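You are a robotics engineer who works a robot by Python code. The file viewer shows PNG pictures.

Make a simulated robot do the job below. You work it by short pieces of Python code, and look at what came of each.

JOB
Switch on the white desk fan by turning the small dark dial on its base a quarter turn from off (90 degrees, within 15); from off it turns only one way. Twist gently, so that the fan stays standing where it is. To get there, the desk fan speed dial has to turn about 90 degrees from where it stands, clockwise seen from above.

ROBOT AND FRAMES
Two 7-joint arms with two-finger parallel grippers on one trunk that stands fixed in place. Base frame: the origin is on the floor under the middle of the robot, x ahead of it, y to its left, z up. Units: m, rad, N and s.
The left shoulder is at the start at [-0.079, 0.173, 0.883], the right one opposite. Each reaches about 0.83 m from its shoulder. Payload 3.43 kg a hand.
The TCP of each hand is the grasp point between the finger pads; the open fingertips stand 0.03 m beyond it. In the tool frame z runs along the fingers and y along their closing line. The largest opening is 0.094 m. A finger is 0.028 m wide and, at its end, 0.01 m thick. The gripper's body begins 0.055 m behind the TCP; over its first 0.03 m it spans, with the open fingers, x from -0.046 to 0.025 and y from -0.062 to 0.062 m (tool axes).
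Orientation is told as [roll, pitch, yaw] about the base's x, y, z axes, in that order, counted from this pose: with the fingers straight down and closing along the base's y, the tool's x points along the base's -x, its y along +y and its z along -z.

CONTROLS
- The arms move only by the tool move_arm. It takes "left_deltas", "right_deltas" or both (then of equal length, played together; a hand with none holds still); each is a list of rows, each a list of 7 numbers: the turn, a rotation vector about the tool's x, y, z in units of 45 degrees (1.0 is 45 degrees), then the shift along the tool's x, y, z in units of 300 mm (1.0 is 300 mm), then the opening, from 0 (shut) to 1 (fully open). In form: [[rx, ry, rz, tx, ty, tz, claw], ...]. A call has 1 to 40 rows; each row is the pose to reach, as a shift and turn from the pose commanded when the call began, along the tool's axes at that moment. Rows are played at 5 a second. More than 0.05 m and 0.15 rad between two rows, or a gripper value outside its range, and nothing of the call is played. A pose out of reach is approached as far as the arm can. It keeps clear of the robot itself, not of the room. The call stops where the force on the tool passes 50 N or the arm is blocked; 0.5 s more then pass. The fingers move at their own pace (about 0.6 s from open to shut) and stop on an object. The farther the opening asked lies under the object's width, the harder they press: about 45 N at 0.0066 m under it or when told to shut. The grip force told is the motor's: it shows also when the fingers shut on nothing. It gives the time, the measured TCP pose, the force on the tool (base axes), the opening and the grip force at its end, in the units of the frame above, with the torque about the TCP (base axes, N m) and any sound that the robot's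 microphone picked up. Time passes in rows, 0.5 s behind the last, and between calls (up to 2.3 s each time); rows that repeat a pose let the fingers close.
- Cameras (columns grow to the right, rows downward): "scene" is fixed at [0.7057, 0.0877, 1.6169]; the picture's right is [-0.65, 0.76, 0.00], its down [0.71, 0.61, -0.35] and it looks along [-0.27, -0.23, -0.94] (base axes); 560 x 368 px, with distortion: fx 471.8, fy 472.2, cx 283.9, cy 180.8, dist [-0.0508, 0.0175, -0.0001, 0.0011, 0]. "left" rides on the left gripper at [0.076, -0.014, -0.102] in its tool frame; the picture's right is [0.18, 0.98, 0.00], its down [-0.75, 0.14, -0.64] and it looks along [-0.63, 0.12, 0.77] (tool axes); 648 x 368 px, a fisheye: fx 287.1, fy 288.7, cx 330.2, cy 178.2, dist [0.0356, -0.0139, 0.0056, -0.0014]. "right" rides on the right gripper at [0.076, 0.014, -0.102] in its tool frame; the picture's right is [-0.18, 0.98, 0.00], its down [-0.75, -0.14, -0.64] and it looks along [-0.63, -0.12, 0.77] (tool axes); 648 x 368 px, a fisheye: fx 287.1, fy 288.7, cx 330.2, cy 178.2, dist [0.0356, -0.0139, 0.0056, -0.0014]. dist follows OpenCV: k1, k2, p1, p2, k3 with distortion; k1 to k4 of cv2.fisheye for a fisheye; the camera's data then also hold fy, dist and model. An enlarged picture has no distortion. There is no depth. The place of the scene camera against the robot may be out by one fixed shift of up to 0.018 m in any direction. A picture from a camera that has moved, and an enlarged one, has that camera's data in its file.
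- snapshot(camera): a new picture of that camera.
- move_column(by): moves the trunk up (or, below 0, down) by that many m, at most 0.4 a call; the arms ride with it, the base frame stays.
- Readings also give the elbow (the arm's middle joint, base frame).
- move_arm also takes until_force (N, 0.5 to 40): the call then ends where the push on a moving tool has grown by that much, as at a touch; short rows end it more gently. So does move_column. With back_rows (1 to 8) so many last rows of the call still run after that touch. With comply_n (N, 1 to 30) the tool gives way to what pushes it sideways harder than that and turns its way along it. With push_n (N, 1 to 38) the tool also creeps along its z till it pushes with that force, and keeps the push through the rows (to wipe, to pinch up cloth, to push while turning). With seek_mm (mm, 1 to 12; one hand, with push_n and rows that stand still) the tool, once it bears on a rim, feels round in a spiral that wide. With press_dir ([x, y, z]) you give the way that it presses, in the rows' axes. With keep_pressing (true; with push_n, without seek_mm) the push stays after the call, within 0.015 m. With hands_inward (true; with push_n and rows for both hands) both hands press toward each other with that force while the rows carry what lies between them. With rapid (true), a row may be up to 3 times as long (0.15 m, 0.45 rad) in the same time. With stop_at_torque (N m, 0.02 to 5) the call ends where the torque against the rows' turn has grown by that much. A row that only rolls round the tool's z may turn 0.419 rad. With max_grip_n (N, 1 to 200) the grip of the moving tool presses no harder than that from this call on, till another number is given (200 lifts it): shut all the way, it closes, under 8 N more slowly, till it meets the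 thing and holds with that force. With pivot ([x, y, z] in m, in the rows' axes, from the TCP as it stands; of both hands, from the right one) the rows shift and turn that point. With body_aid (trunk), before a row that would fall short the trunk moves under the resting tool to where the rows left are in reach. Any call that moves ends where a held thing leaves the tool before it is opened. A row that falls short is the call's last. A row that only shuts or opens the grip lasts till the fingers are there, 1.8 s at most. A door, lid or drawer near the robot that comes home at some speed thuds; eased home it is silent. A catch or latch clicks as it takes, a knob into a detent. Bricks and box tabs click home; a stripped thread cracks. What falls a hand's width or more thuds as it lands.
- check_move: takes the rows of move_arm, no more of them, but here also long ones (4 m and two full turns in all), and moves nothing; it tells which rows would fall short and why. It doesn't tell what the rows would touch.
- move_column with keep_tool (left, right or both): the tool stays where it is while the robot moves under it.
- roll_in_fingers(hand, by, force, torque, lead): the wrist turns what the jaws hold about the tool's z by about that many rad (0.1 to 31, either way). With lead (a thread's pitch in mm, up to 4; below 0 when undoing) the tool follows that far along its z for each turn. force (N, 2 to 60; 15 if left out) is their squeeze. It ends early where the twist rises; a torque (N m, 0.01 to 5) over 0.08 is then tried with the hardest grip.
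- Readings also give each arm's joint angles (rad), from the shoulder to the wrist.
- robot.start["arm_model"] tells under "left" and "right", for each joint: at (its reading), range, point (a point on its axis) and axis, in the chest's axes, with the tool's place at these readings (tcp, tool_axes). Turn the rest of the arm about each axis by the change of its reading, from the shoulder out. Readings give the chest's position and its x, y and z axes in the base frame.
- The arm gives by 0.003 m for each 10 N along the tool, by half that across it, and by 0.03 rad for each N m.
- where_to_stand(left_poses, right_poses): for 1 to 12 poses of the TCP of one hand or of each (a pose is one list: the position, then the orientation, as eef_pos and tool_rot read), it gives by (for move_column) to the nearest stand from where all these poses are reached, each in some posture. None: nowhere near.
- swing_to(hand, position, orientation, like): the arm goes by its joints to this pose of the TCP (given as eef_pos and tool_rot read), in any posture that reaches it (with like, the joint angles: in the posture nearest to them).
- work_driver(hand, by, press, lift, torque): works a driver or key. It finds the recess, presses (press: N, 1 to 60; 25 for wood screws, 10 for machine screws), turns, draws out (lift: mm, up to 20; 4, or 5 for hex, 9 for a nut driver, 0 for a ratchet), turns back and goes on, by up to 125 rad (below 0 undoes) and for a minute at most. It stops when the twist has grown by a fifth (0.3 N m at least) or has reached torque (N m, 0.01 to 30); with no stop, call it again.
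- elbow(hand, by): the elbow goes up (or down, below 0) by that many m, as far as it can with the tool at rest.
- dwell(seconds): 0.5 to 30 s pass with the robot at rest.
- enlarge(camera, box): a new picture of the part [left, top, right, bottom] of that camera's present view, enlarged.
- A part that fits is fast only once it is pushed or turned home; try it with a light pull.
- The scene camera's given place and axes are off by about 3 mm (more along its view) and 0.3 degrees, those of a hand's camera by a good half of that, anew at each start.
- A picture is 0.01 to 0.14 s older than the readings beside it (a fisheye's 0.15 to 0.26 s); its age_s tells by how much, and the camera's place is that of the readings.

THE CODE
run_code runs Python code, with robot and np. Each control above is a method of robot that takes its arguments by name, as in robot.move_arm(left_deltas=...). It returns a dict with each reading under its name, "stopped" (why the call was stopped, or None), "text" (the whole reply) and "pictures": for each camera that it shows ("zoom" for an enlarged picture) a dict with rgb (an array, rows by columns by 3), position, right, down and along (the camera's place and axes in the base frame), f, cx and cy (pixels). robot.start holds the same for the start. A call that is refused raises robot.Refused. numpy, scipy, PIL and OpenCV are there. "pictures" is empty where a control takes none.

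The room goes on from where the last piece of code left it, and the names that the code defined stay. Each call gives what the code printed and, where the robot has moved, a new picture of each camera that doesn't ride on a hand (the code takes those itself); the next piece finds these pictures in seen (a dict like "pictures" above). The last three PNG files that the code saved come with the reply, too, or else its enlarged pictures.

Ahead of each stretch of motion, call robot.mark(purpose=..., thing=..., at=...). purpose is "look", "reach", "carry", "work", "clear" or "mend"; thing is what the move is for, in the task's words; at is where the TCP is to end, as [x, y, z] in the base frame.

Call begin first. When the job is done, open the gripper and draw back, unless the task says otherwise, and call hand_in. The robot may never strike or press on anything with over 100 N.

Request:
begin()

```text
The code runs in /workdir/runs/start0.
time_s: 0.0
left_eef_pos: [0.3991, 0.1591, 1.0603]
left_tool_rot: [0.0, -0.001, 0.003]
left_contact_force: [-0.5, -0.3, 0.3]
left_wrist_torque: [0.02, 0.02, 0.0]
left_gripper_width: 0.0941
left_finger_force: 0.0
left_joint angles: [-0.421, 0.485, -0.007, 0.611, -0.428, 1.963, 0.197]
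left_elbow: [0.1409, 0.1975, 1.1238]
right_eef_pos: [0.3885, -0.1833, 1.0437]
right_tool_rot: [0.0, 0.0, -0.001]
right_contact_force: [0.0, 0.6, -0.2]
right_wrist_torque: [-0.04, -0.02, 0.0]
right_gripper_width: 0.0939
right_finger_force: 0.2
right_joint angles: [-0.297, 0.361, 0.112, 0.852, -0.454, 1.847, 0.22]
right_elbow: [0.1116, -0.2262, 1.1366]
trunk travel left (down, up): [-0.158, 0.178]
chest position: [-0.1083, -0.0008, 0.8891]
chest axes: [[0.9805, 0.0004, -0.1965], [-0.0004, 1.0, 0.0], [0.1965, 0.0001, 0.9805]]
at 0 s; pictures: scene
```

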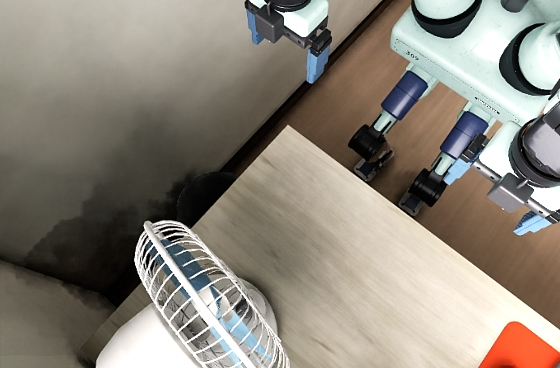

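```python
from PIL import Image
print(robot.start.keys())
print(robot.start['arm_model'])
P={}
for c in ['scene','left','right']:
    r=robot.snapshot(camera=c)
    p=r['pictures'][c]; P[c]=p
    print(c,{k:v for k,v in p.items() if k!='rgb'})
    im=Image.fromarray(p['rgb']); im=im.resize((im.width*2,im.height*2),Image.LANCZOS); im.save(c+'.png')
```

```text
dict_keys(['stopped', 'text', 'time_s', 'left_eef_pos', 'left_tool_rot', 'left_contact_force', 'left_wrist_torque', 'left_gripper_width', 'left_finger_force', 'left_joint angles', 'left_elbow', 'right_eef_pos', 'right_tool_rot', 'right_contact_force', 'right_wrist_torque', 'right_gripper_width', 'right_finger_force', 'right_joint angles', 'right_elbow', 'trunk travel left (down, up)', 'chest position', 'chest axes', 'pictures', 'arm_model'])
{'left': {'at': [-0.42115, 0.48555, -0.0075, 0.61052, -0.42813, 1.96262, 0.19775], 'range': [[-2.25147, 2.25147], [-1.46608, 2.05949], [-2.56563, 2.56563], [0.03491, 2.56563], [-2.86234, 2.86234], [-2.00713, 2.00713], [-3.00197, 3.00197]], 'point': [[0.03, 0.1192, -0.1485], [0.03, 0.1734, 0.0], [0.0712, 0.1854, 0.0867], [0.1961, 0.196, 0.2777], [0.2586, 0.1956, 0.3578], [0.4232, 0.1589, 0.4697], [0.437, 0.1589, 0.401]], 'axis': [[0.0, 0.3429, 0.9394], [0.4088, 0.8573, -0.3129], [-0.4259, -0.1241, -0.8963], [0.4027, 0.861, -0.3106], [-0.8135, 0.181, -0.5528], [0.1921, 0.9806, 0.0385], [-0.1967, 0.0, 0.9805]], 'slides': [False, False, False, False, False, False, False], 'tcp': [0.4636, 0.1589, 0.2687], 'tool_axes': [[-0.9805, -0.0005, -0.1967], [-0.0005, 1.0, -0.0001], [0.1967, 0.0, -0.9805]]}, 'right': {'at': [-0.29688, 0.36041, 0.11083, 0.8519, -0.45379, 1.84656, 0.21991], 'range': [[-2.25147, 2.25147], [-1.46608, 2.05949], [-2.56563, 2.56563], [0.03491, 2.56563], [-2.86234, 2.86234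], [-2.00713, 2.00713], [-3.00197, 3.00197]], 'point': [[0.03, -0.1192, -0.1485], [0.03, -0.1734, 0.0], [0.0626, -0.1951, 0.0884], [0.1691, -0.2288, 0.2877], [0.2407, -0.2259, 0.3598], [0.4161, -0.1834, 0.4513], [0.4299, -0.1834, 0.3827]], 'axis': [[0.0, 0.3429, -0.9394], [-0.2925, 0.8983, 0.3279], [0.3373, -0.224, 0.9144], [-0.3897, 0.851, 0.3522], [0.867, 0.21, 0.4519], [-0.2141, 0.9759, -0.0427], [0.197, 0.0003, -0.9804]], 'slides': [False, False, False, False, False, False, False], 'tcp': [0.4565, -0.1833, 0.2503], 'tool_axes': [[-0.9804, -0.0003, -0.197], [-0.0003, 1.0, 0.0002], [0.197, 0.0003, -0.9804]]}}
scene {'position': array([0.7057, 0.0877, 1.6169]), 'right': array([-0.6465,  0.7629,  0.    ]), 'down': array([ 0.714 ,  0.6051, -0.3523]), 'along': array([-0.2687, -0.2277, -0.9359]), 'f': 471.8, 'cx': 283.9, 'cy': 180.8, 'fy': 472.2, 'dist': array([-0.0508,  0.0175, -0.0001,  0.0011,  0.    ]), 'model': 'radial', 'age_s': 0.063}
left {'position': array([0.3225, 0.1446, 1.1634]), 'right': array([-1.840e-01,  9.829e-01, -7.000e-04]), 'down': array([0.7531, 0.1415, 0.6426]), 'along': array([ 0.6316,  0.1177, -0.7663]), 'f': 287.1, 'cx': 330.2, 'cy': 178.2, 'fy': 288.7, 'dist': array([ 0.0356, -0.0139,  0.0056, -0.0014]), 'model': 'fisheye', 'age_s': 0.218}
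right {'position': array([ 0.3133, -0.1688,  1.1464]), 'right': array([1.849e-01, 9.827e-01, 9.000e-04]), 'down': array([ 0.753 , -0.1421,  0.6425]), 'along': array([ 0.6316, -0.1182, -0.7662]), 'f': 287.1, 'cx': 330.2, 'cy': 178.2, 'fy': 288.7, 'dist': array([ 0.0356, -0.0139,  0.0056, -0.0014]), 'model': 'fisheye', 'age_s': 0.242}
at 0 s; pictures: scene.png, left.png, right.png
```

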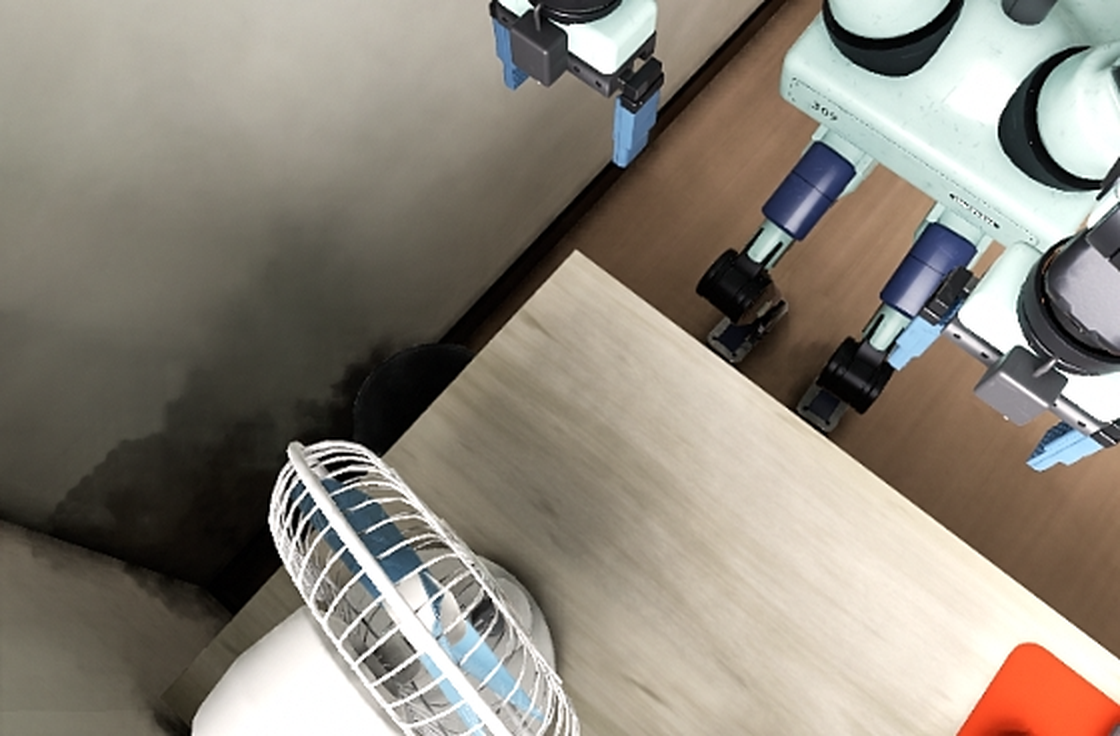

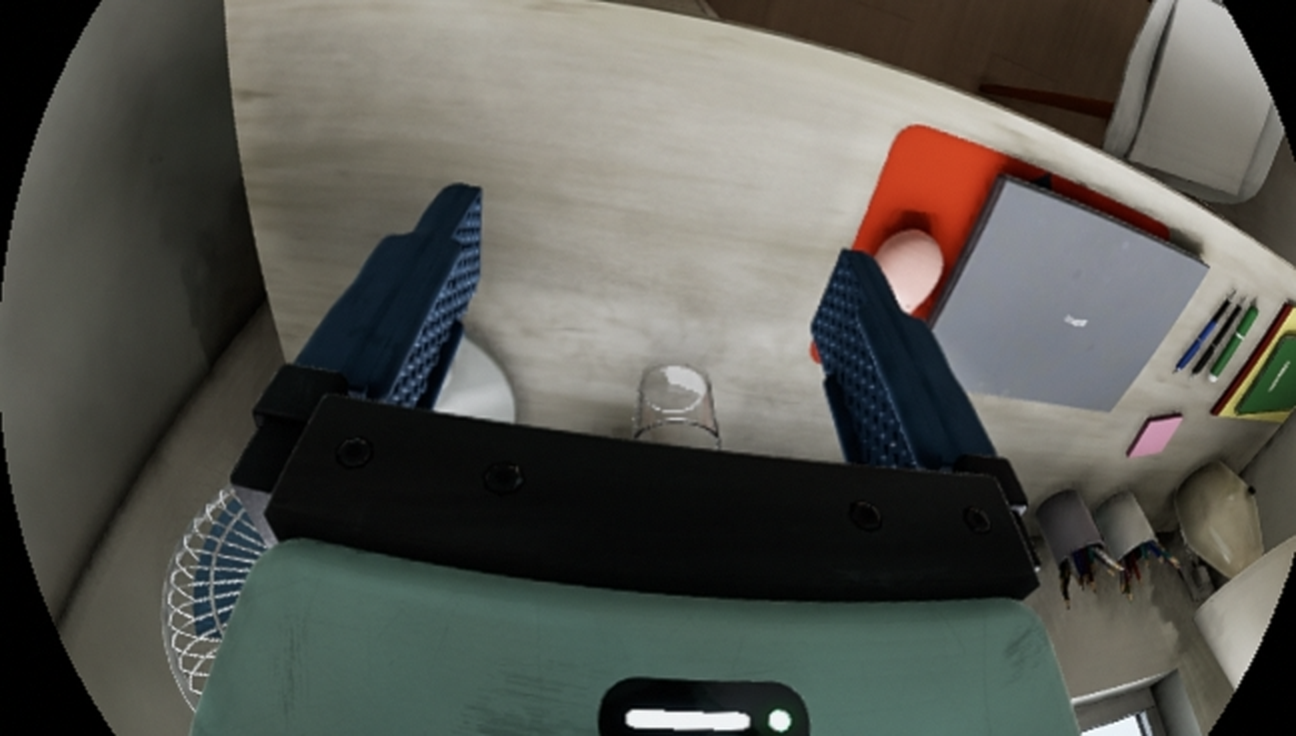

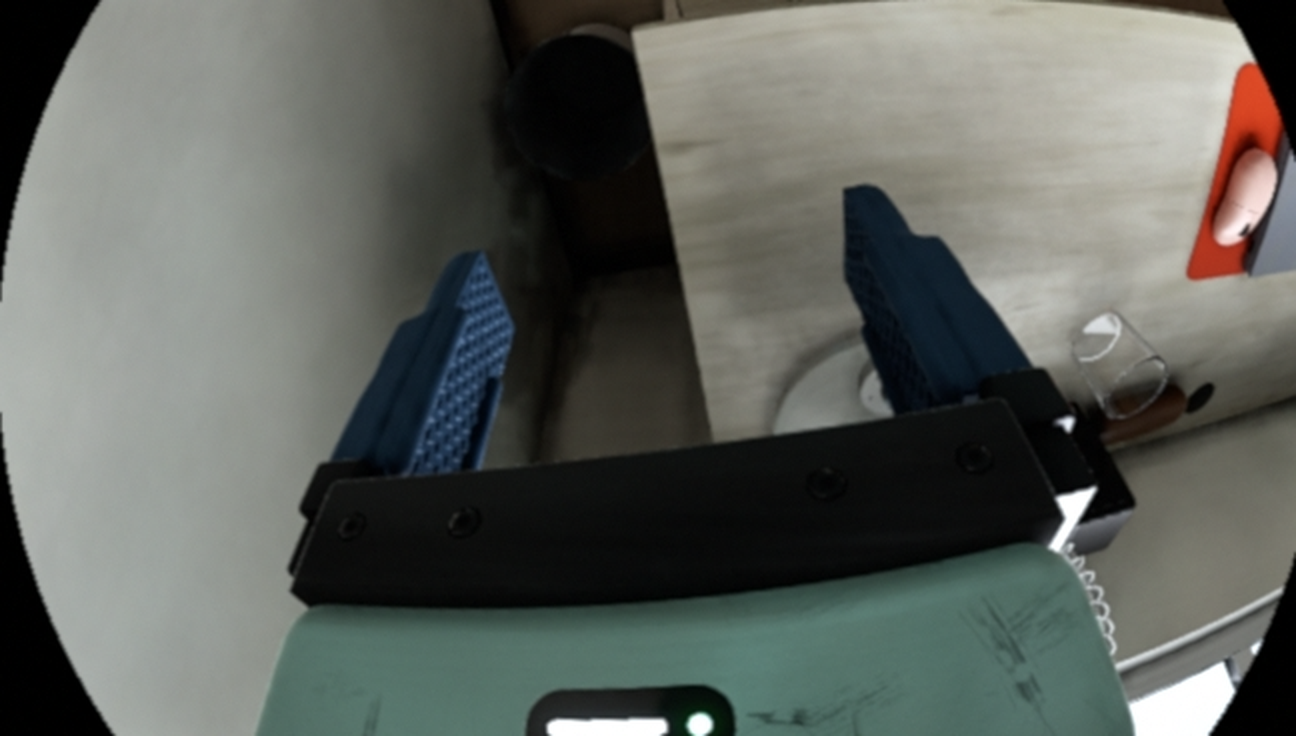

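```python
r=robot.enlarge(camera='scene',box=[200,260,310,360]); Z1=r['pictures']['zoom']; print({k:v for k,v in Z1.items() if k!='rgb'},Z1['rgb'].shape)
Image.fromarray(Z1['rgb']).save('z1.png')
r=robot.enlarge(camera='right',box=[370,140,500,240]); Z2=r['pictures']['zoom']; print({k:v for k,v in Z2.items() if k!='rgb'},Z2['rgb'].shape)
Image.fromarray(Z2['rgb']).save('z2.png')
r=robot.enlarge(camera='left',box=[170,130,300,230]); Z3=r['pictures']['zoom']; print({k:v for k,v in Z3.items() if k!='rgb'},Z3['rgb'].shape)
Image.fromarray(Z3['rgb']).save('z3.png')
```

```text
{'position': array([0.7057, 0.0877, 1.6169]), 'right': array([-0.6465,  0.7629,  0.    ]), 'down': array([ 0.714 ,  0.6051, -0.3523]), 'along': array([-0.2687, -0.2277, -0.9359]), 'f': 1717.5, 'cx': 386.4, 'cy': -288.6, 'age_s': 0.063} (369, 560, 3)
{'position': array([ 0.3133, -0.1688,  1.1464]), 'right': array([1.849e-01, 9.827e-01, 9.000e-04]), 'down': array([ 0.753 , -0.1421,  0.6425]), 'along': array([ 0.6316, -0.1182, -0.7662]), 'f': 1213.7, 'cx': -169.3, 'cy': 266.3, 'age_s': 0.242} (648, 648, 3)
{'position': array([0.3225, 0.1446, 1.1634]), 'right': array([-1.840e-01,  9.829e-01, -7.000e-04]), 'down': array([0.7531, 0.1415, 0.6426]), 'along': array([ 0.6316,  0.1177, -0.7663]), 'f': 1250.4, 'cx': 779.7, 'cy': 314.9, 'age_s': 0.218} (648, 648, 3)
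at 0 s; pictures: z1.png, z2.png, z3.png
```

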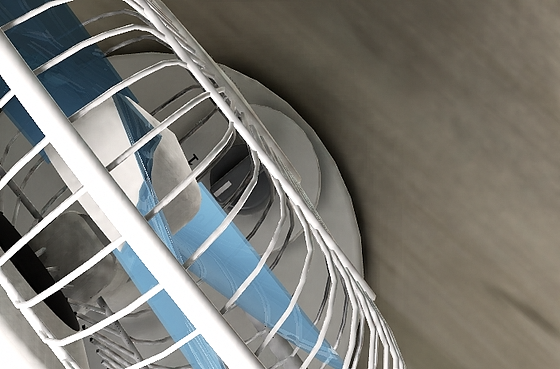

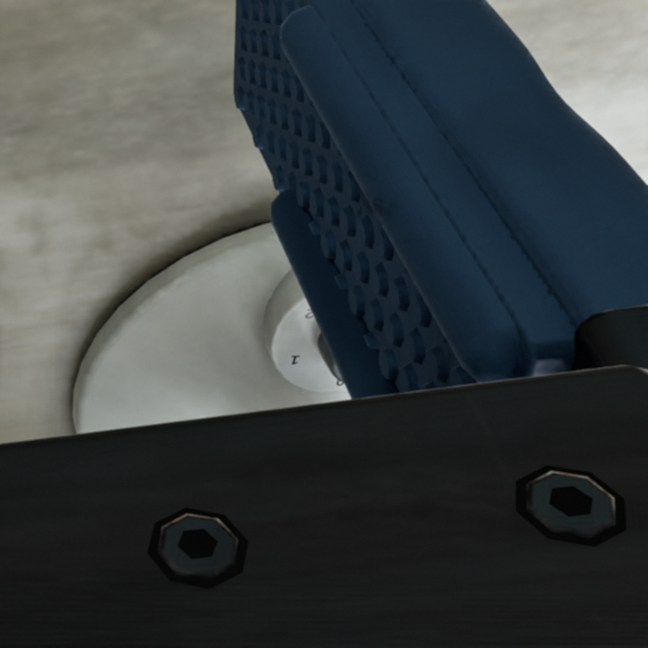

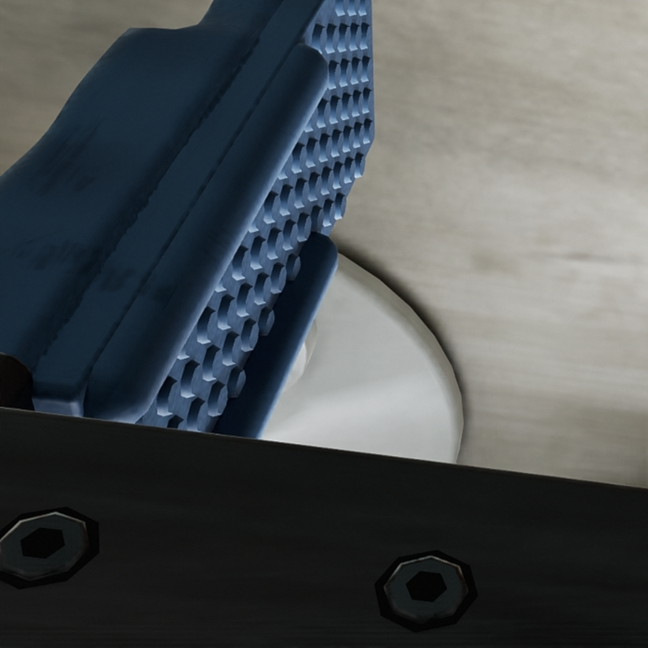

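```python
import cv2
from scipy.spatial.transform import Rotation as Rot
def ray(p,u,v):
    K=np.array([[p['f'],0,p['cx']],[0,p.get('fy',p['f']),p['cy']],[0,0,1.]])
    pt=np.array([[[u,v]]],float)
    m=p.get('model')
    if m=='fisheye': x,y=cv2.fisheye.undistortPoints(pt,K,np.array(p['dist'],float))[0,0]
    elif m=='radial': x,y=cv2.undistortPoints(pt,K,np.array(p['dist'],float))[0,0]
    else: x,y=(u-p['cx'])/p['f'],(v-p['cy'])/p['f']
    d=p['right']*x+p['down']*y+p['along']
    return np.array(p['position']),d/np.linalg.norm(d)
def proj(p,X):
    X=np.atleast_2d(X)-p['position']
    c=np.stack([X@p['right'],X@p['down'],X@p['along']],1)
    K=np.array([[p['f'],0,p['cx']],[0,p.get('fy',p['f']),p['cy']],[0,0,1.]])
    m=p.get('model')
    if m=='fisheye':
        r=np.hypot(c[:,0],c[:,1]); th=np.arctan2(r,c[:,2]); k=p['dist']
        td=th*(1+k[0]*th**2+k[1]*th**4+k[2]*th**6+k[3]*th**8)
        return np.stack([K[0,0]*td*c[:,0]/r+K[0,2],K[1,1]*td*c[:,1]/r+K[1,2]],1)
    if m=='radial': return cv2.projectPoints(c,np.zeros(3),np.zeros(3),K,np.array(p['dist'],float))[0][:,0]
    return np.stack([K[0,0]*c[:,0]/c[:,2]+K[0,2],K[1,1]*c[:,1]/c[:,2]+K[1,2]],1)
def tri(*rays):
    A=np.zeros((3,3));b=np.zeros(3)
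    for o,d in rays:
        M=np.eye(3)-np.outer(d,d);A+=M;b+=M@o
    X=np.linalg.solve(A,b)
    return X,[float(np.linalg.norm(np.cross(X-o,d))) for o,d in rays]
def atz(r,z):
    o,d=r;return o+d*(z-o[2])/d[2]
np.set_printoptions(precision=4,suppress=True)
print('corner',tri(ray(P['scene'],288,125),ray(P['right'],316.5,14.5)))
print('pad corner', tri(ray(P['scene'],514,322),ray(P['left'],453,63),ray(P['right'],622,33)))
for z in [.72,.75,.78,.8]:
    print(z,atz(ray(Z1,240,185),z),atz(ray(Z2,350,345),z))
r=robot.enlarge(camera='scene',box=[215,285,285,331]); Z4=r['pictures']['zoom']; 
Image.fromarray(Z4['rgb']).resize((1120,736),Image.LANCZOS).save('z1.png')
r=robot.enlarge(camera='scene',box=[80,210,320,368]); Z5=r['pictures']['zoom']; 
Image.fromarray(Z5['rgb']).resize((1120,736),Image.LANCZOS).save('z2.png')
r=robot.enlarge(camera='left',box=[50,220,200,368]); Z6=r['pictures']['zoom']; 
Image.fromarray(Z6['rgb']).save('z3.png')
```

```text
corner (array([ 0.3617, -0.1945,  0.7583]), [0.001268774540188888, 0.0012687745401889633])
pad corner (array([0.402 , 0.357 , 0.7489]), [0.008741615265010326, 0.006114616769098796, 0.002788477285391984])
0.72 [ 0.6912 -0.0216  0.72  ] [0.7605 0.0038 0.72  ]
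0.75 [ 0.6917 -0.0179  0.75  ] [ 0.7291 -0.0084  0.75  ]
0.78 [ 0.6922 -0.0143  0.78  ] [ 0.6976 -0.0205  0.78  ]
0.8 [ 0.6925 -0.0118  0.8   ] [ 0.6766 -0.0286  0.8   ]
at 0 s; pictures: z1.png, z2.png, z3.png
```

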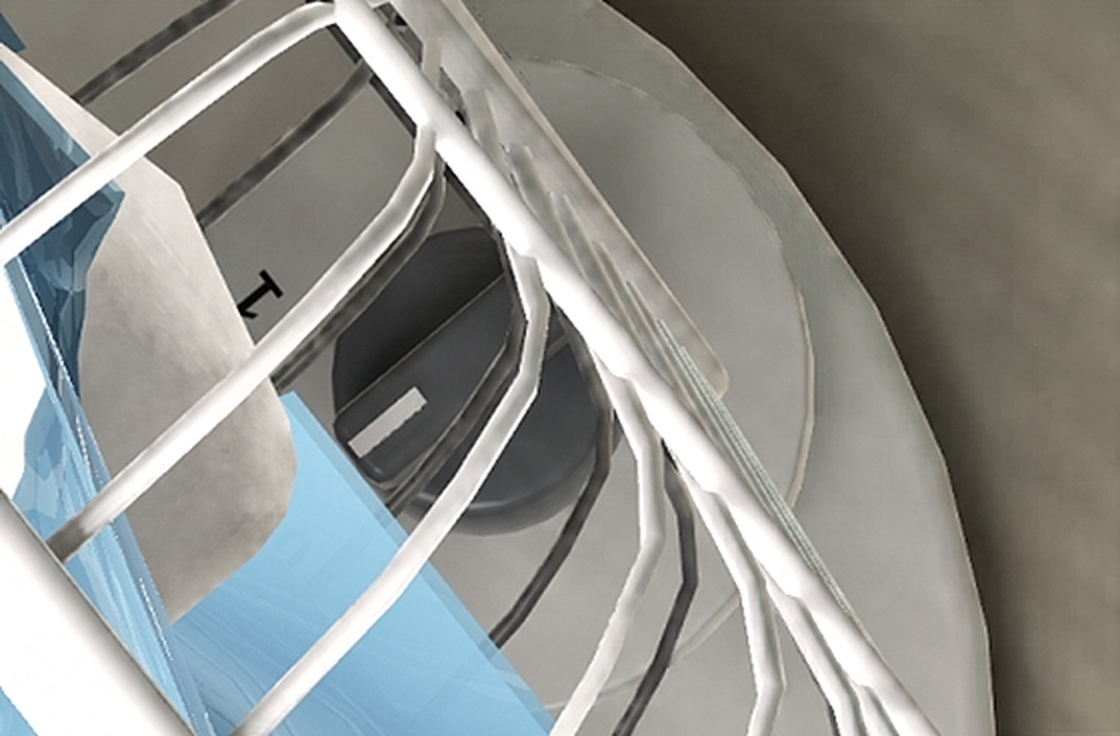

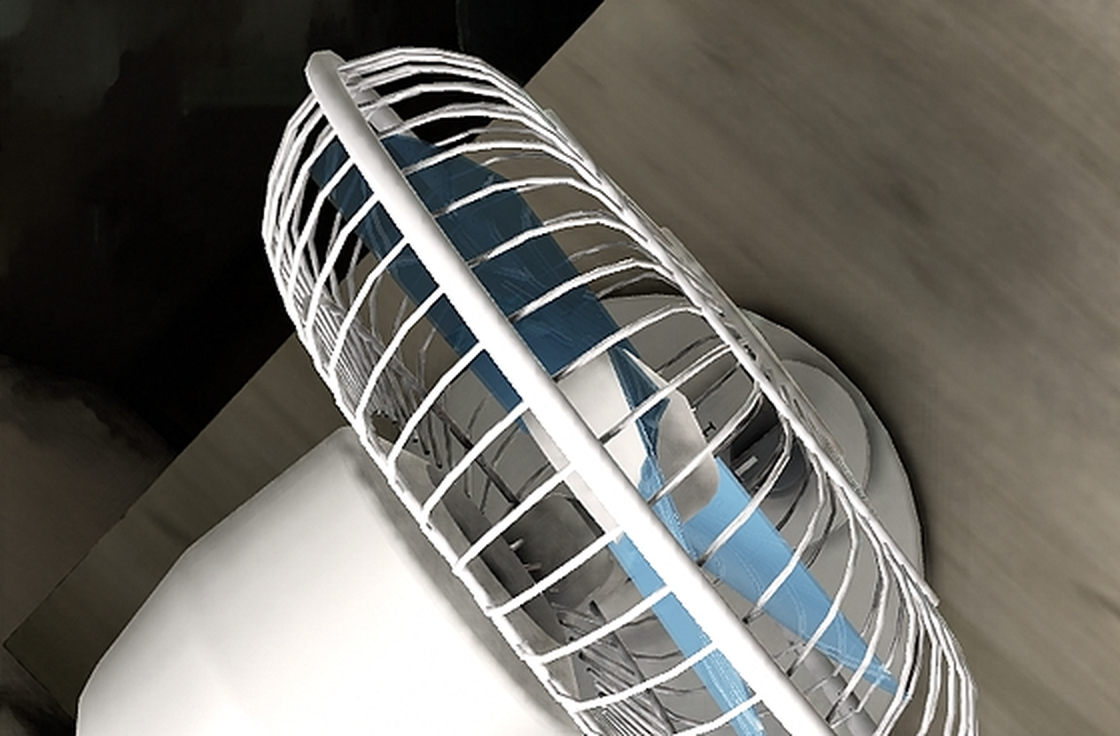

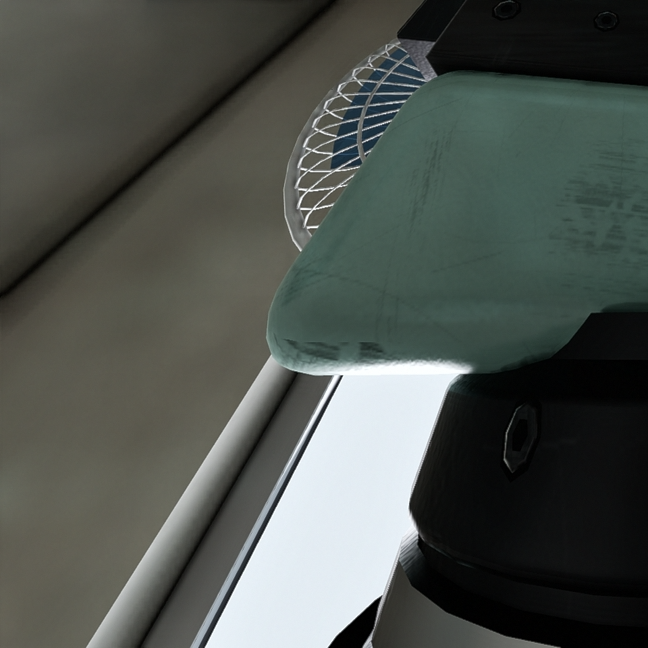

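```python
r=robot.enlarge(camera='left',box=[70,235,150,360]); Z7=r['pictures']['zoom']; print({k:v for k,v in Z7.items() if k!='rgb'},Z7['rgb'].shape)
Image.fromarray(Z7['rgb']).resize((1296,1296),Image.LANCZOS).save('z1.png')
r=robot.enlarge(camera='right',box=[510,255,585,345]); Z8=r['pictures']['zoom']; print({k:v for k,v in Z8.items() if k!='rgb'},Z8['rgb'].shape)
Image.fromarray(Z8['rgb']).resize((1296,1296),Image.LANCZOS).save('z2.png')
r=robot.enlarge(camera='scene',box=[400,90,560,250]); Z9=r['pictures']['zoom']
Image.fromarray(Z9['rgb']).resize((1120,736),Image.LANCZOS).save('z3.png')
print({k:v for k,v in Z5.items() if k!='rgb'},Z5['rgb'].shape)
print({k:v for k,v in Z4.items() if k!='rgb'},Z4['rgb'].shape)
```

```text
{'position': array([0.3225, 0.1446, 1.1634]), 'right': array([-0.184 ,  0.9829, -0.0007]), 'down': array([0.7531, 0.1415, 0.6426]), 'along': array([ 0.6316,  0.1177, -0.7663]), 'f': 787.9, 'cx': 1204.2, 'cy': -179.0, 'age_s': 0.218} (648, 648, 3)
{'position': array([ 0.3133, -0.1688,  1.1464]), 'right': array([0.1849, 0.9827, 0.0009]), 'down': array([ 0.753 , -0.1421,  0.6425]), 'along': array([ 0.6316, -0.1182, -0.7662]), 'f': 970.2, 'cx': -709.2, 'cy': -268.5, 'age_s': 0.242} (648, 648, 3)
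{'position': array([0.7057, 0.0877, 1.6169]), 'right': array([-0.6465,  0.7629,  0.    ]), 'down': array([ 0.714 ,  0.6051, -0.3523]), 'along': array([-0.2687, -0.2277, -0.9359]), 'f': 1081.1, 'cx': 476.1, 'cy': -67.0, 'age_s': 0.063} (369, 560, 3)
{'position': array([0.7057, 0.0877, 1.6169]), 'right': array([-0.6465,  0.7629,  0.    ]), 'down': array([ 0.714 ,  0.6051, -0.3523]), 'along': array([-0.2687, -0.2277, -0.9359]), 'f': 3731.0, 'cx': 550.0, 'cy': -825.5, 'age_s': 0.063} (369, 560, 3)
at 0 s; pictures: z1.png, z2.png, z3.png
```

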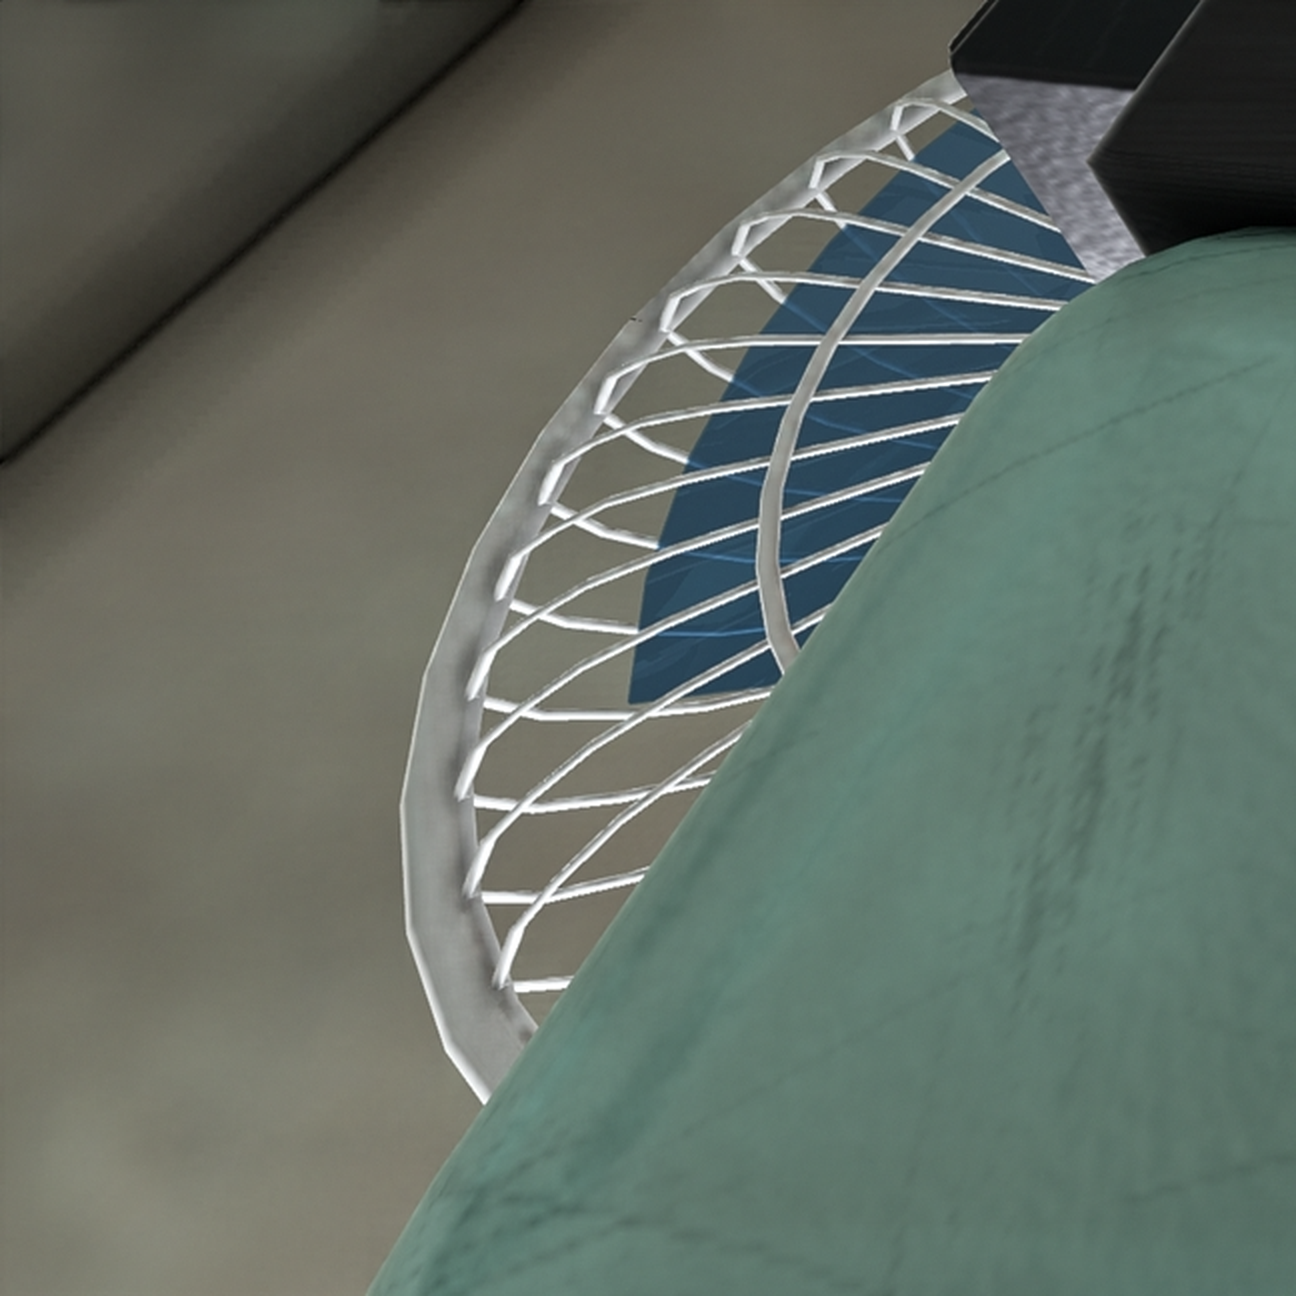

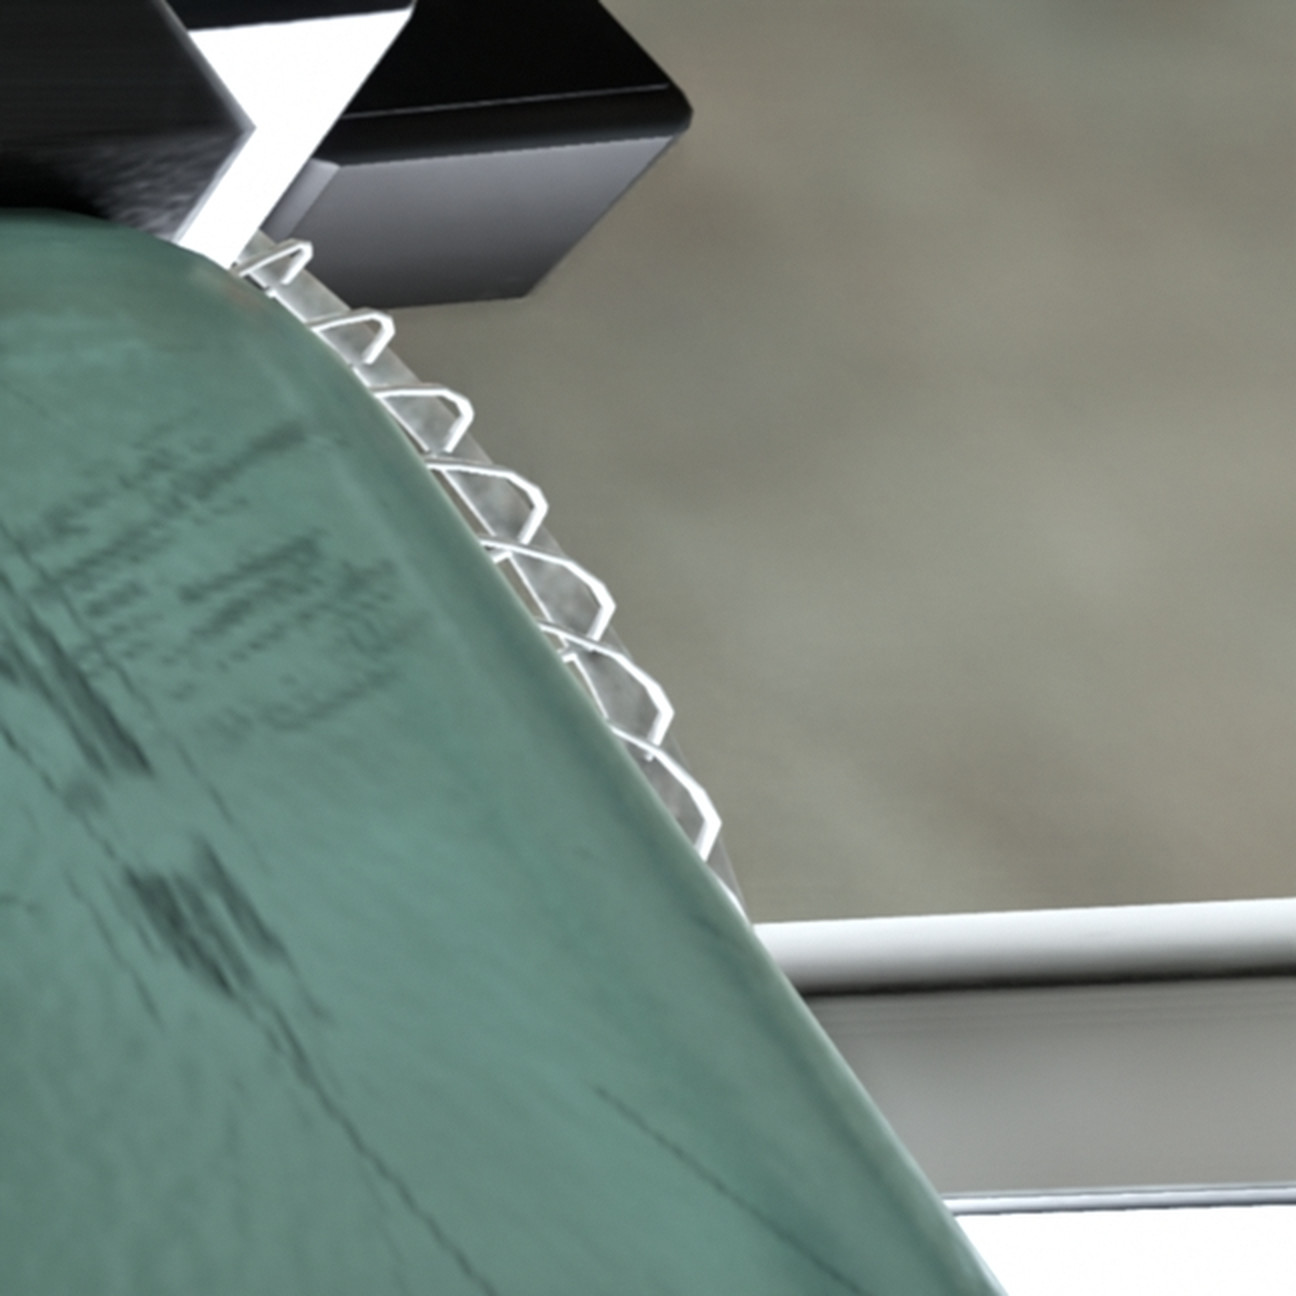

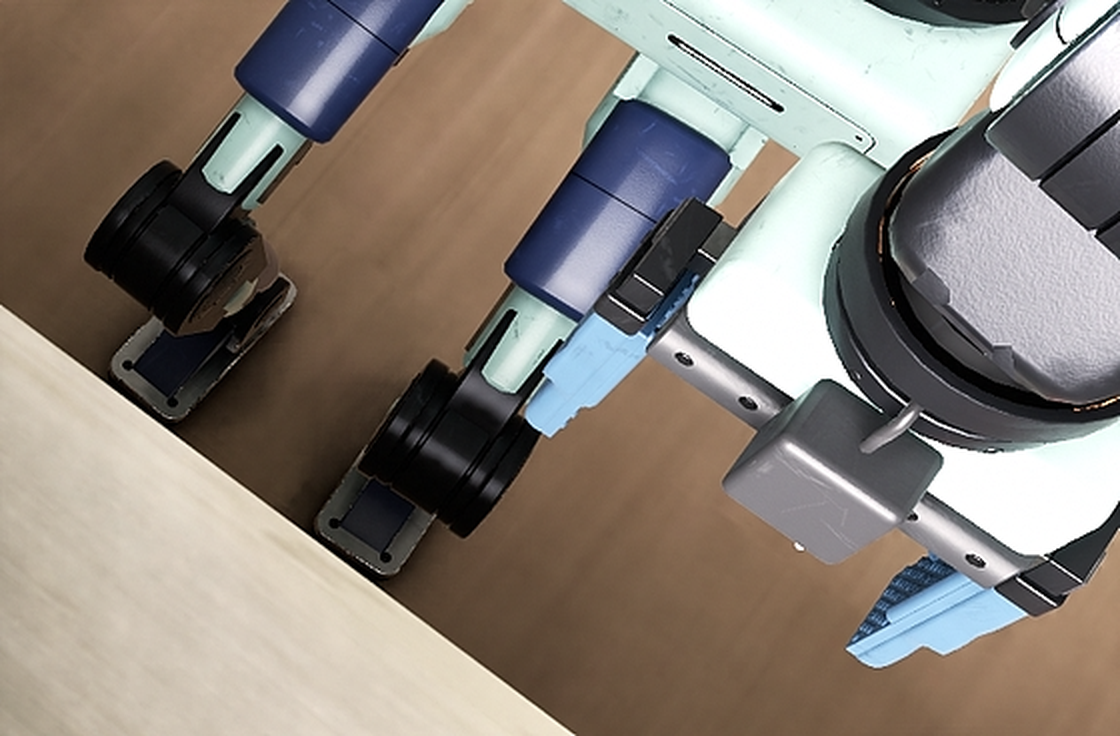

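```python
from scipy.optimize import least_squares
rs=[ray(Z5,u/2,v/2) for u,v in [(324,66),(345,120),(400,210),(470,305),(560,422),(650,540),(740,655),(790,720)]]
rl=[ray(Z7,u/2,v/2) for u,v in [(940,92),(830,160),(700,272),(640,340),(555,455),(490,570),(452,680),(433,810),(445,930),(490,1040)]]
rr=[ray(Z8,u/2,v/2) for u,v in [(310,298),(410,415),(490,500),(560,592),(625,692)]]
def circ(q,n=720):
    c=q[:3];yaw,tilt,R=q[3:6]
    nrm=np.array([np.cos(yaw)*np.cos(tilt),np.sin(yaw)*np.cos(tilt),np.sin(tilt)])
    a=np.array([-np.sin(yaw),np.cos(yaw),0]);b=np.cross(nrm,a)
    t=np.linspace(0,2*np.pi,n)
    return c+R*(np.outer(np.cos(t),a)+np.outer(np.sin(t),b))
def res(q):
    C=circ(q,6000)
    return [np.min(np.linalg.norm(np.cross(C-o,d),axis=1)) for o,d in rs+rl+rr]
s=least_squares(res,[.73,-.03,1.1,-.2,0,.14],diff_step=1e-3);print(s.x,np.round(s.fun,4));G=s.x
# the '1' label
print('1',tri(ray(Z4,260/2,295/2),ray(Z2,295,359)))
for z in [.785,.79,.8]:
    print(z,[atz(ray(Z4,u/2,v/2),z) for u,v in [(475,380),(355,447),(422,396),(335,412),(503,273),(812,380),(560,62),(660,670)]])
print('glass',tri(ray(P['left'],337,196),ray(P['right'],550,169)))
# base outline
for z in [.758,.765]:
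  pts=[atz(ray(Z2,u,v),z) for u,v in [(74,420),(85,360),(120,305),(180,260),(268,224)]]+[atz(ray(Z3,u,v),z) for u,v in [(340,255),(400,298),(445,360),(462,420),(458,460)]]+[atz(ray(Z1,u,v),z) for u,v in [(222,66),(290,103),(333,160),(358,230)]]
  pts=np.array(pts)
  s=least_squares(lambda q:np.hypot(pts[:,0]-q[0],pts[:,1]-q[1])-q[2],[.75,0,.1]);print(z,s.x,s.fun)
```

```text
[ 0.7235 -0.0243  1.0014 -0.1637  0.0951  0.1326] [0.0012 0.0005 0.0011 0.0007 0.0001 0.0002 0.0003 0.0002 0.0009 0.0009
 0.0002 0.001  0.0013 0.0008 0.0006 0.     0.0008 0.0015 0.0024 0.0009
 0.0005 0.0007 0.0008]
1 (array([ 0.6988, -0.0411,  0.7815]), [0.00237291515081774, 0.002372915150817792])
0.785 [array([ 0.6894, -0.0146,  0.785 ]), array([ 0.703 , -0.0198,  0.785 ]), array([ 0.6943, -0.0179,  0.785 ]), array([ 0.7017, -0.0239,  0.785 ]), array([ 0.6791, -0.0198,  0.785 ]), array([0.6659, 0.0132, 0.785 ]), array([ 0.6582, -0.0301,  0.785 ]), array([0.6989, 0.0205, 0.785 ])]
0.79 [array([ 0.6895, -0.014 ,  0.79  ]), array([ 0.703 , -0.0192,  0.79  ]), array([ 0.6944, -0.0172,  0.79  ]), array([ 0.7017, -0.0232,  0.79  ]), array([ 0.6792, -0.0192,  0.79  ]), array([0.6661, 0.0136, 0.79  ]), array([ 0.6585, -0.0294,  0.79  ]), array([0.699 , 0.0209, 0.79  ])]
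0.8 [array([ 0.6897, -0.0128,  0.8   ]), array([ 0.703 , -0.0179,  0.8   ]), array([ 0.6946, -0.016 ,  0.8   ]), array([ 0.7017, -0.0219,  0.8   ]), array([ 0.6795, -0.0179,  0.8   ]), array([0.6666, 0.0145, 0.8   ]), array([ 0.6591, -0.028 ,  0.8   ]), array([0.6991, 0.0217, 0.8   ])]
glass (array([0.6946, 0.2276, 0.76  ]), [0.0014756624448636017, 0.0014756624448634852])
0.758 [ 0.751  -0.0296  0.1064] [-0.0016  0.0002  0.0028  0.0028  0.0022  0.0012  0.0016 -0.0001 -0.0004
  0.0002 -0.0052 -0.0021 -0.0016 -0.    ]
0.765 [ 0.7497 -0.0302  0.1084] [-0.0031  0.0008  0.0048  0.0055  0.005   0.0044  0.0046  0.0019 -0.0002
 -0.0012 -0.0094 -0.0058 -0.0047 -0.0026]
at 0 s; pictures: none, as the robot has not moved
```

```python
R0=np.diag([-1.,1,-1])
def Rof(rpy): return Rot.from_euler('xyz',rpy).as_matrix()@R0
def rpyof(R): return Rot.from_matrix(R@R0.T).as_euler('xyz')
D=np.array([0.69,-0.016,0.795])
def pose(tilt,yaw,back=0.02,D_=None):
    rpy=[0,-np.radians(tilt),np.radians(yaw)];R=Rof(rpy)
    return list((D if D_ is None else D_)-back*R[:,2])+rpy
print(Rof(pose(60,0)[3:]))
r=robot.where_to_stand(left_poses=[pose(60,-10)]);print(r)
for hand in ['left','right']:
  for tilt in [30,45,60,75]:
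    out=[]
    for yaw in [80,60,35,10,-10,-35,-55,-80,-100]:
        r=robot.where_to_stand(**{hand+'_poses':[[float(x) for x in pose(tilt,yaw)]]})
        out.append((yaw,r.get('by') if r else None))
    print(hand,tilt,out)
```

```text
[[-0.5    0.     0.866]
 [ 0.     1.     0.   ]
 [-0.866  0.    -0.5  ]]
{'stopped': None, 'text': 'by: 0.1', 'by': 0.1, 'pictures': {}}
left 30 [(80, None), (60, None), (35, None), (10, None), (-10, None), (-35, None), (-55, None), (-80, None), (-100, None)]
left 45 [(80, None), (60, None), (35, None), (10, None), (-10, None), (-35, None), (-55, None), (-80, None), (-100, None)]
left 60 [(80, None), (60, None), (35, None), (10, None), (-10, 0.1), (-35, None), (-55, None), (-80, None), (-100, None)]
left 75 [(80, None), (60, None), (35, None), (10, None), (-10, 0.0), (-35, -0.1), (-55, None), (-80, None), (-100, None)]
right 30 [(80, None), (60, None), (35, None), (10, None), (-10, None), (-35, None), (-55, None), (-80, None), (-100, None)]
right 45 [(80, None), (60, None), (35, None), (10, None), (-10, None), (-35, None), (-55, None), (-80, None), (-100, None)]
right 60 [(80, None), (60, None), (35, None), (10, 0.1), (-10, None), (-35, None), (-55, None), (-80, None), (-100, None)]
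right 75 [(80, None), (60, None), (35, 0.0), (10, 0.0), (-10, 0.0), (-35, None), (-55, None), (-80, None), (-100, None)]
at 0 s; pictures: scene
```

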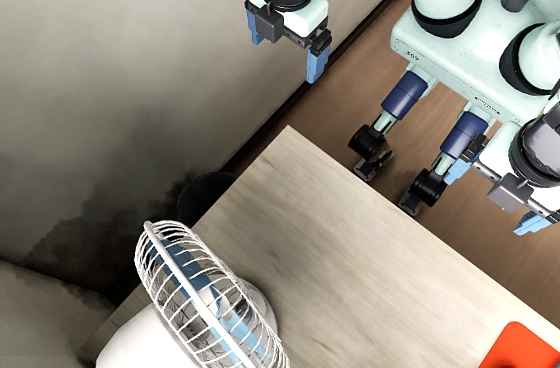

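```python
def wts(hand,poses):
    r=robot.where_to_stand(**{hand+'_poses':[[float(x) for x in p] for p in poses]})
    return r.get('by') if r else None
for z in [0.7,0.8,0.9,1.0]:
    print(z,[(x,wts('left',[[x,0.173,z,0,-1.5,0]])) for x in [.68,.7,.72,.73,.74,.75,.77,.8]])
S=robot.start
def rowto(p0,R0_,p,R,claw):
    return [float(x) for x in list(Rot.from_matrix(R0_.T@R).as_rotvec()/(np.pi/4))+list(R0_.T@(np.array(p)-p0)/0.3)+[claw]]
for hand in ['left','right']:
    p0=np.array(S[hand+'_eef_pos']);Rr=Rof(S[hand+'_tool_rot'])
    for tilt,yaw in [(60,-10),(70,-10),(75,-10),(75,-35),(75,10),(75,35)]:
        q=pose(tilt,yaw)
        r=robot.check_move(**{hand+'_deltas':[rowto(p0,Rr,q[:3],Rof(q[3:]),.5)]})
        print(hand,tilt,yaw,r['text'])
```

```text
0.7 [(0.68, -0.1), (0.7, -0.1), (0.72, -0.1), (0.73, None), (0.74, None), (0.75, None), (0.77, None), (0.8, None)]
0.8 [(0.68, -0.1), (0.7, -0.1), (0.72, -0.1), (0.73, None), (0.74, None), (0.75, None), (0.77, None), (0.8, None)]
0.9 [(0.68, 0.1), (0.7, 0.1), (0.72, 0.1), (0.73, None), (0.74, None), (0.75, None), (0.77, None), (0.8, None)]
1.0 [(0.68, 0.1), (0.7, 0.1), (0.72, 0.1), (0.73, 0.1), (0.74, None), (0.75, None), (0.77, None), (0.8, None)]
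left 60 -10 every row is in reach
left 70 -10 every row is in reach
left 75 -10 every row is in reach
left 75 -35 every row is in reach
left 75 10 every row is in reach
left 75 35 left hand would fall short: row 1 (row 1: the arm is stretched; short by 0.054 m and 0.175 rad; no clear posture reaches the last pose from here; with body_aid the robot looks for a place from which the rows are in reach)
right 60 -10 every row is in reach
right 70 -10 every row is in reach
right 75 -10 every row is in reach
right 75 -35 right hand would fall short: row 1 (row 1: the arm is stretched; short by 0.036 m and 0.122 rad; no clear posture reaches the last pose from here; with body_aid the robot looks for a place from which the rows are in reach)
right 75 10 every row is in reach
right 75 35 every row is in reach
at 0 s; pictures: scene
```

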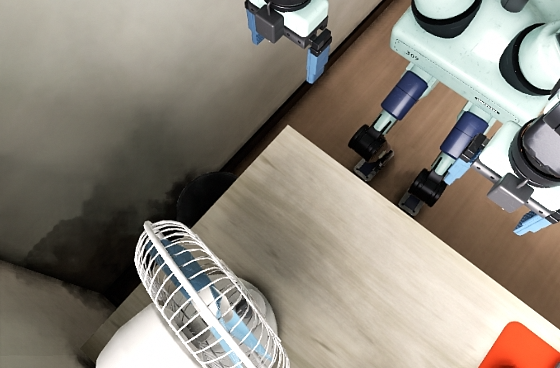

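```python
r=robot.enlarge(camera='left',box=[385,110,515,240]); F1=r['pictures']['zoom']
Image.fromarray(F1['rgb']).save('z1.png')
r=robot.enlarge(camera='left',box=[140,80,270,210]); F2=r['pictures']['zoom']
Image.fromarray(F2['rgb']).save('z2.png')
def Rtool(tilt,yaw,roll=180):
    return Rof([0,-np.radians(tilt),np.radians(yaw)])@Rot.from_euler('z',roll,degrees=True).as_matrix()
p0=np.array(S['left_eef_pos']);Rs=Rof(S['left_tool_rot'])
def smooth(t): return t*t*(3-2*t)
for sgn in [1,-1]:
    Rt=Rtool(70,-10); pt=D-0.10*Rt[:,2]
    rows=[]
    for t in np.linspace(0,1,25)[1:]:
        rows.append(rowto(p0,Rs,p0+(pt-p0)*t,Rtool(70*t,-10*t,sgn*180*t),.6))
    for yaw in [-10,0,10,15,0,-10,-20,-30,-35,-40,-42,-45]:
        Rt=Rtool(70,yaw);rows.append(rowto(p0,Rs,D-0.02*Rt[:,2],Rt,.6))
    print(sgn,robot.check_move(left_deltas=rows)['text'])
```

```text
1 left hand would fall short: row 23, 27, 29 (row 23: the arm is stretched; short by 0.012 m and 4.503 rad; another posture of the arm reaches the last pose; with body_aid the robot looks for a place from which the rows are in reach)
-1 left hand would fall short: row 27, 29 (row 27: the arm is stretched; short by 0.004 m and 4.957 rad; another posture of the arm reaches the last pose; with body_aid the robot looks for a place from which the rows are in reach)
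at 0 s; pictures: scene, z1.png, z2.png
```

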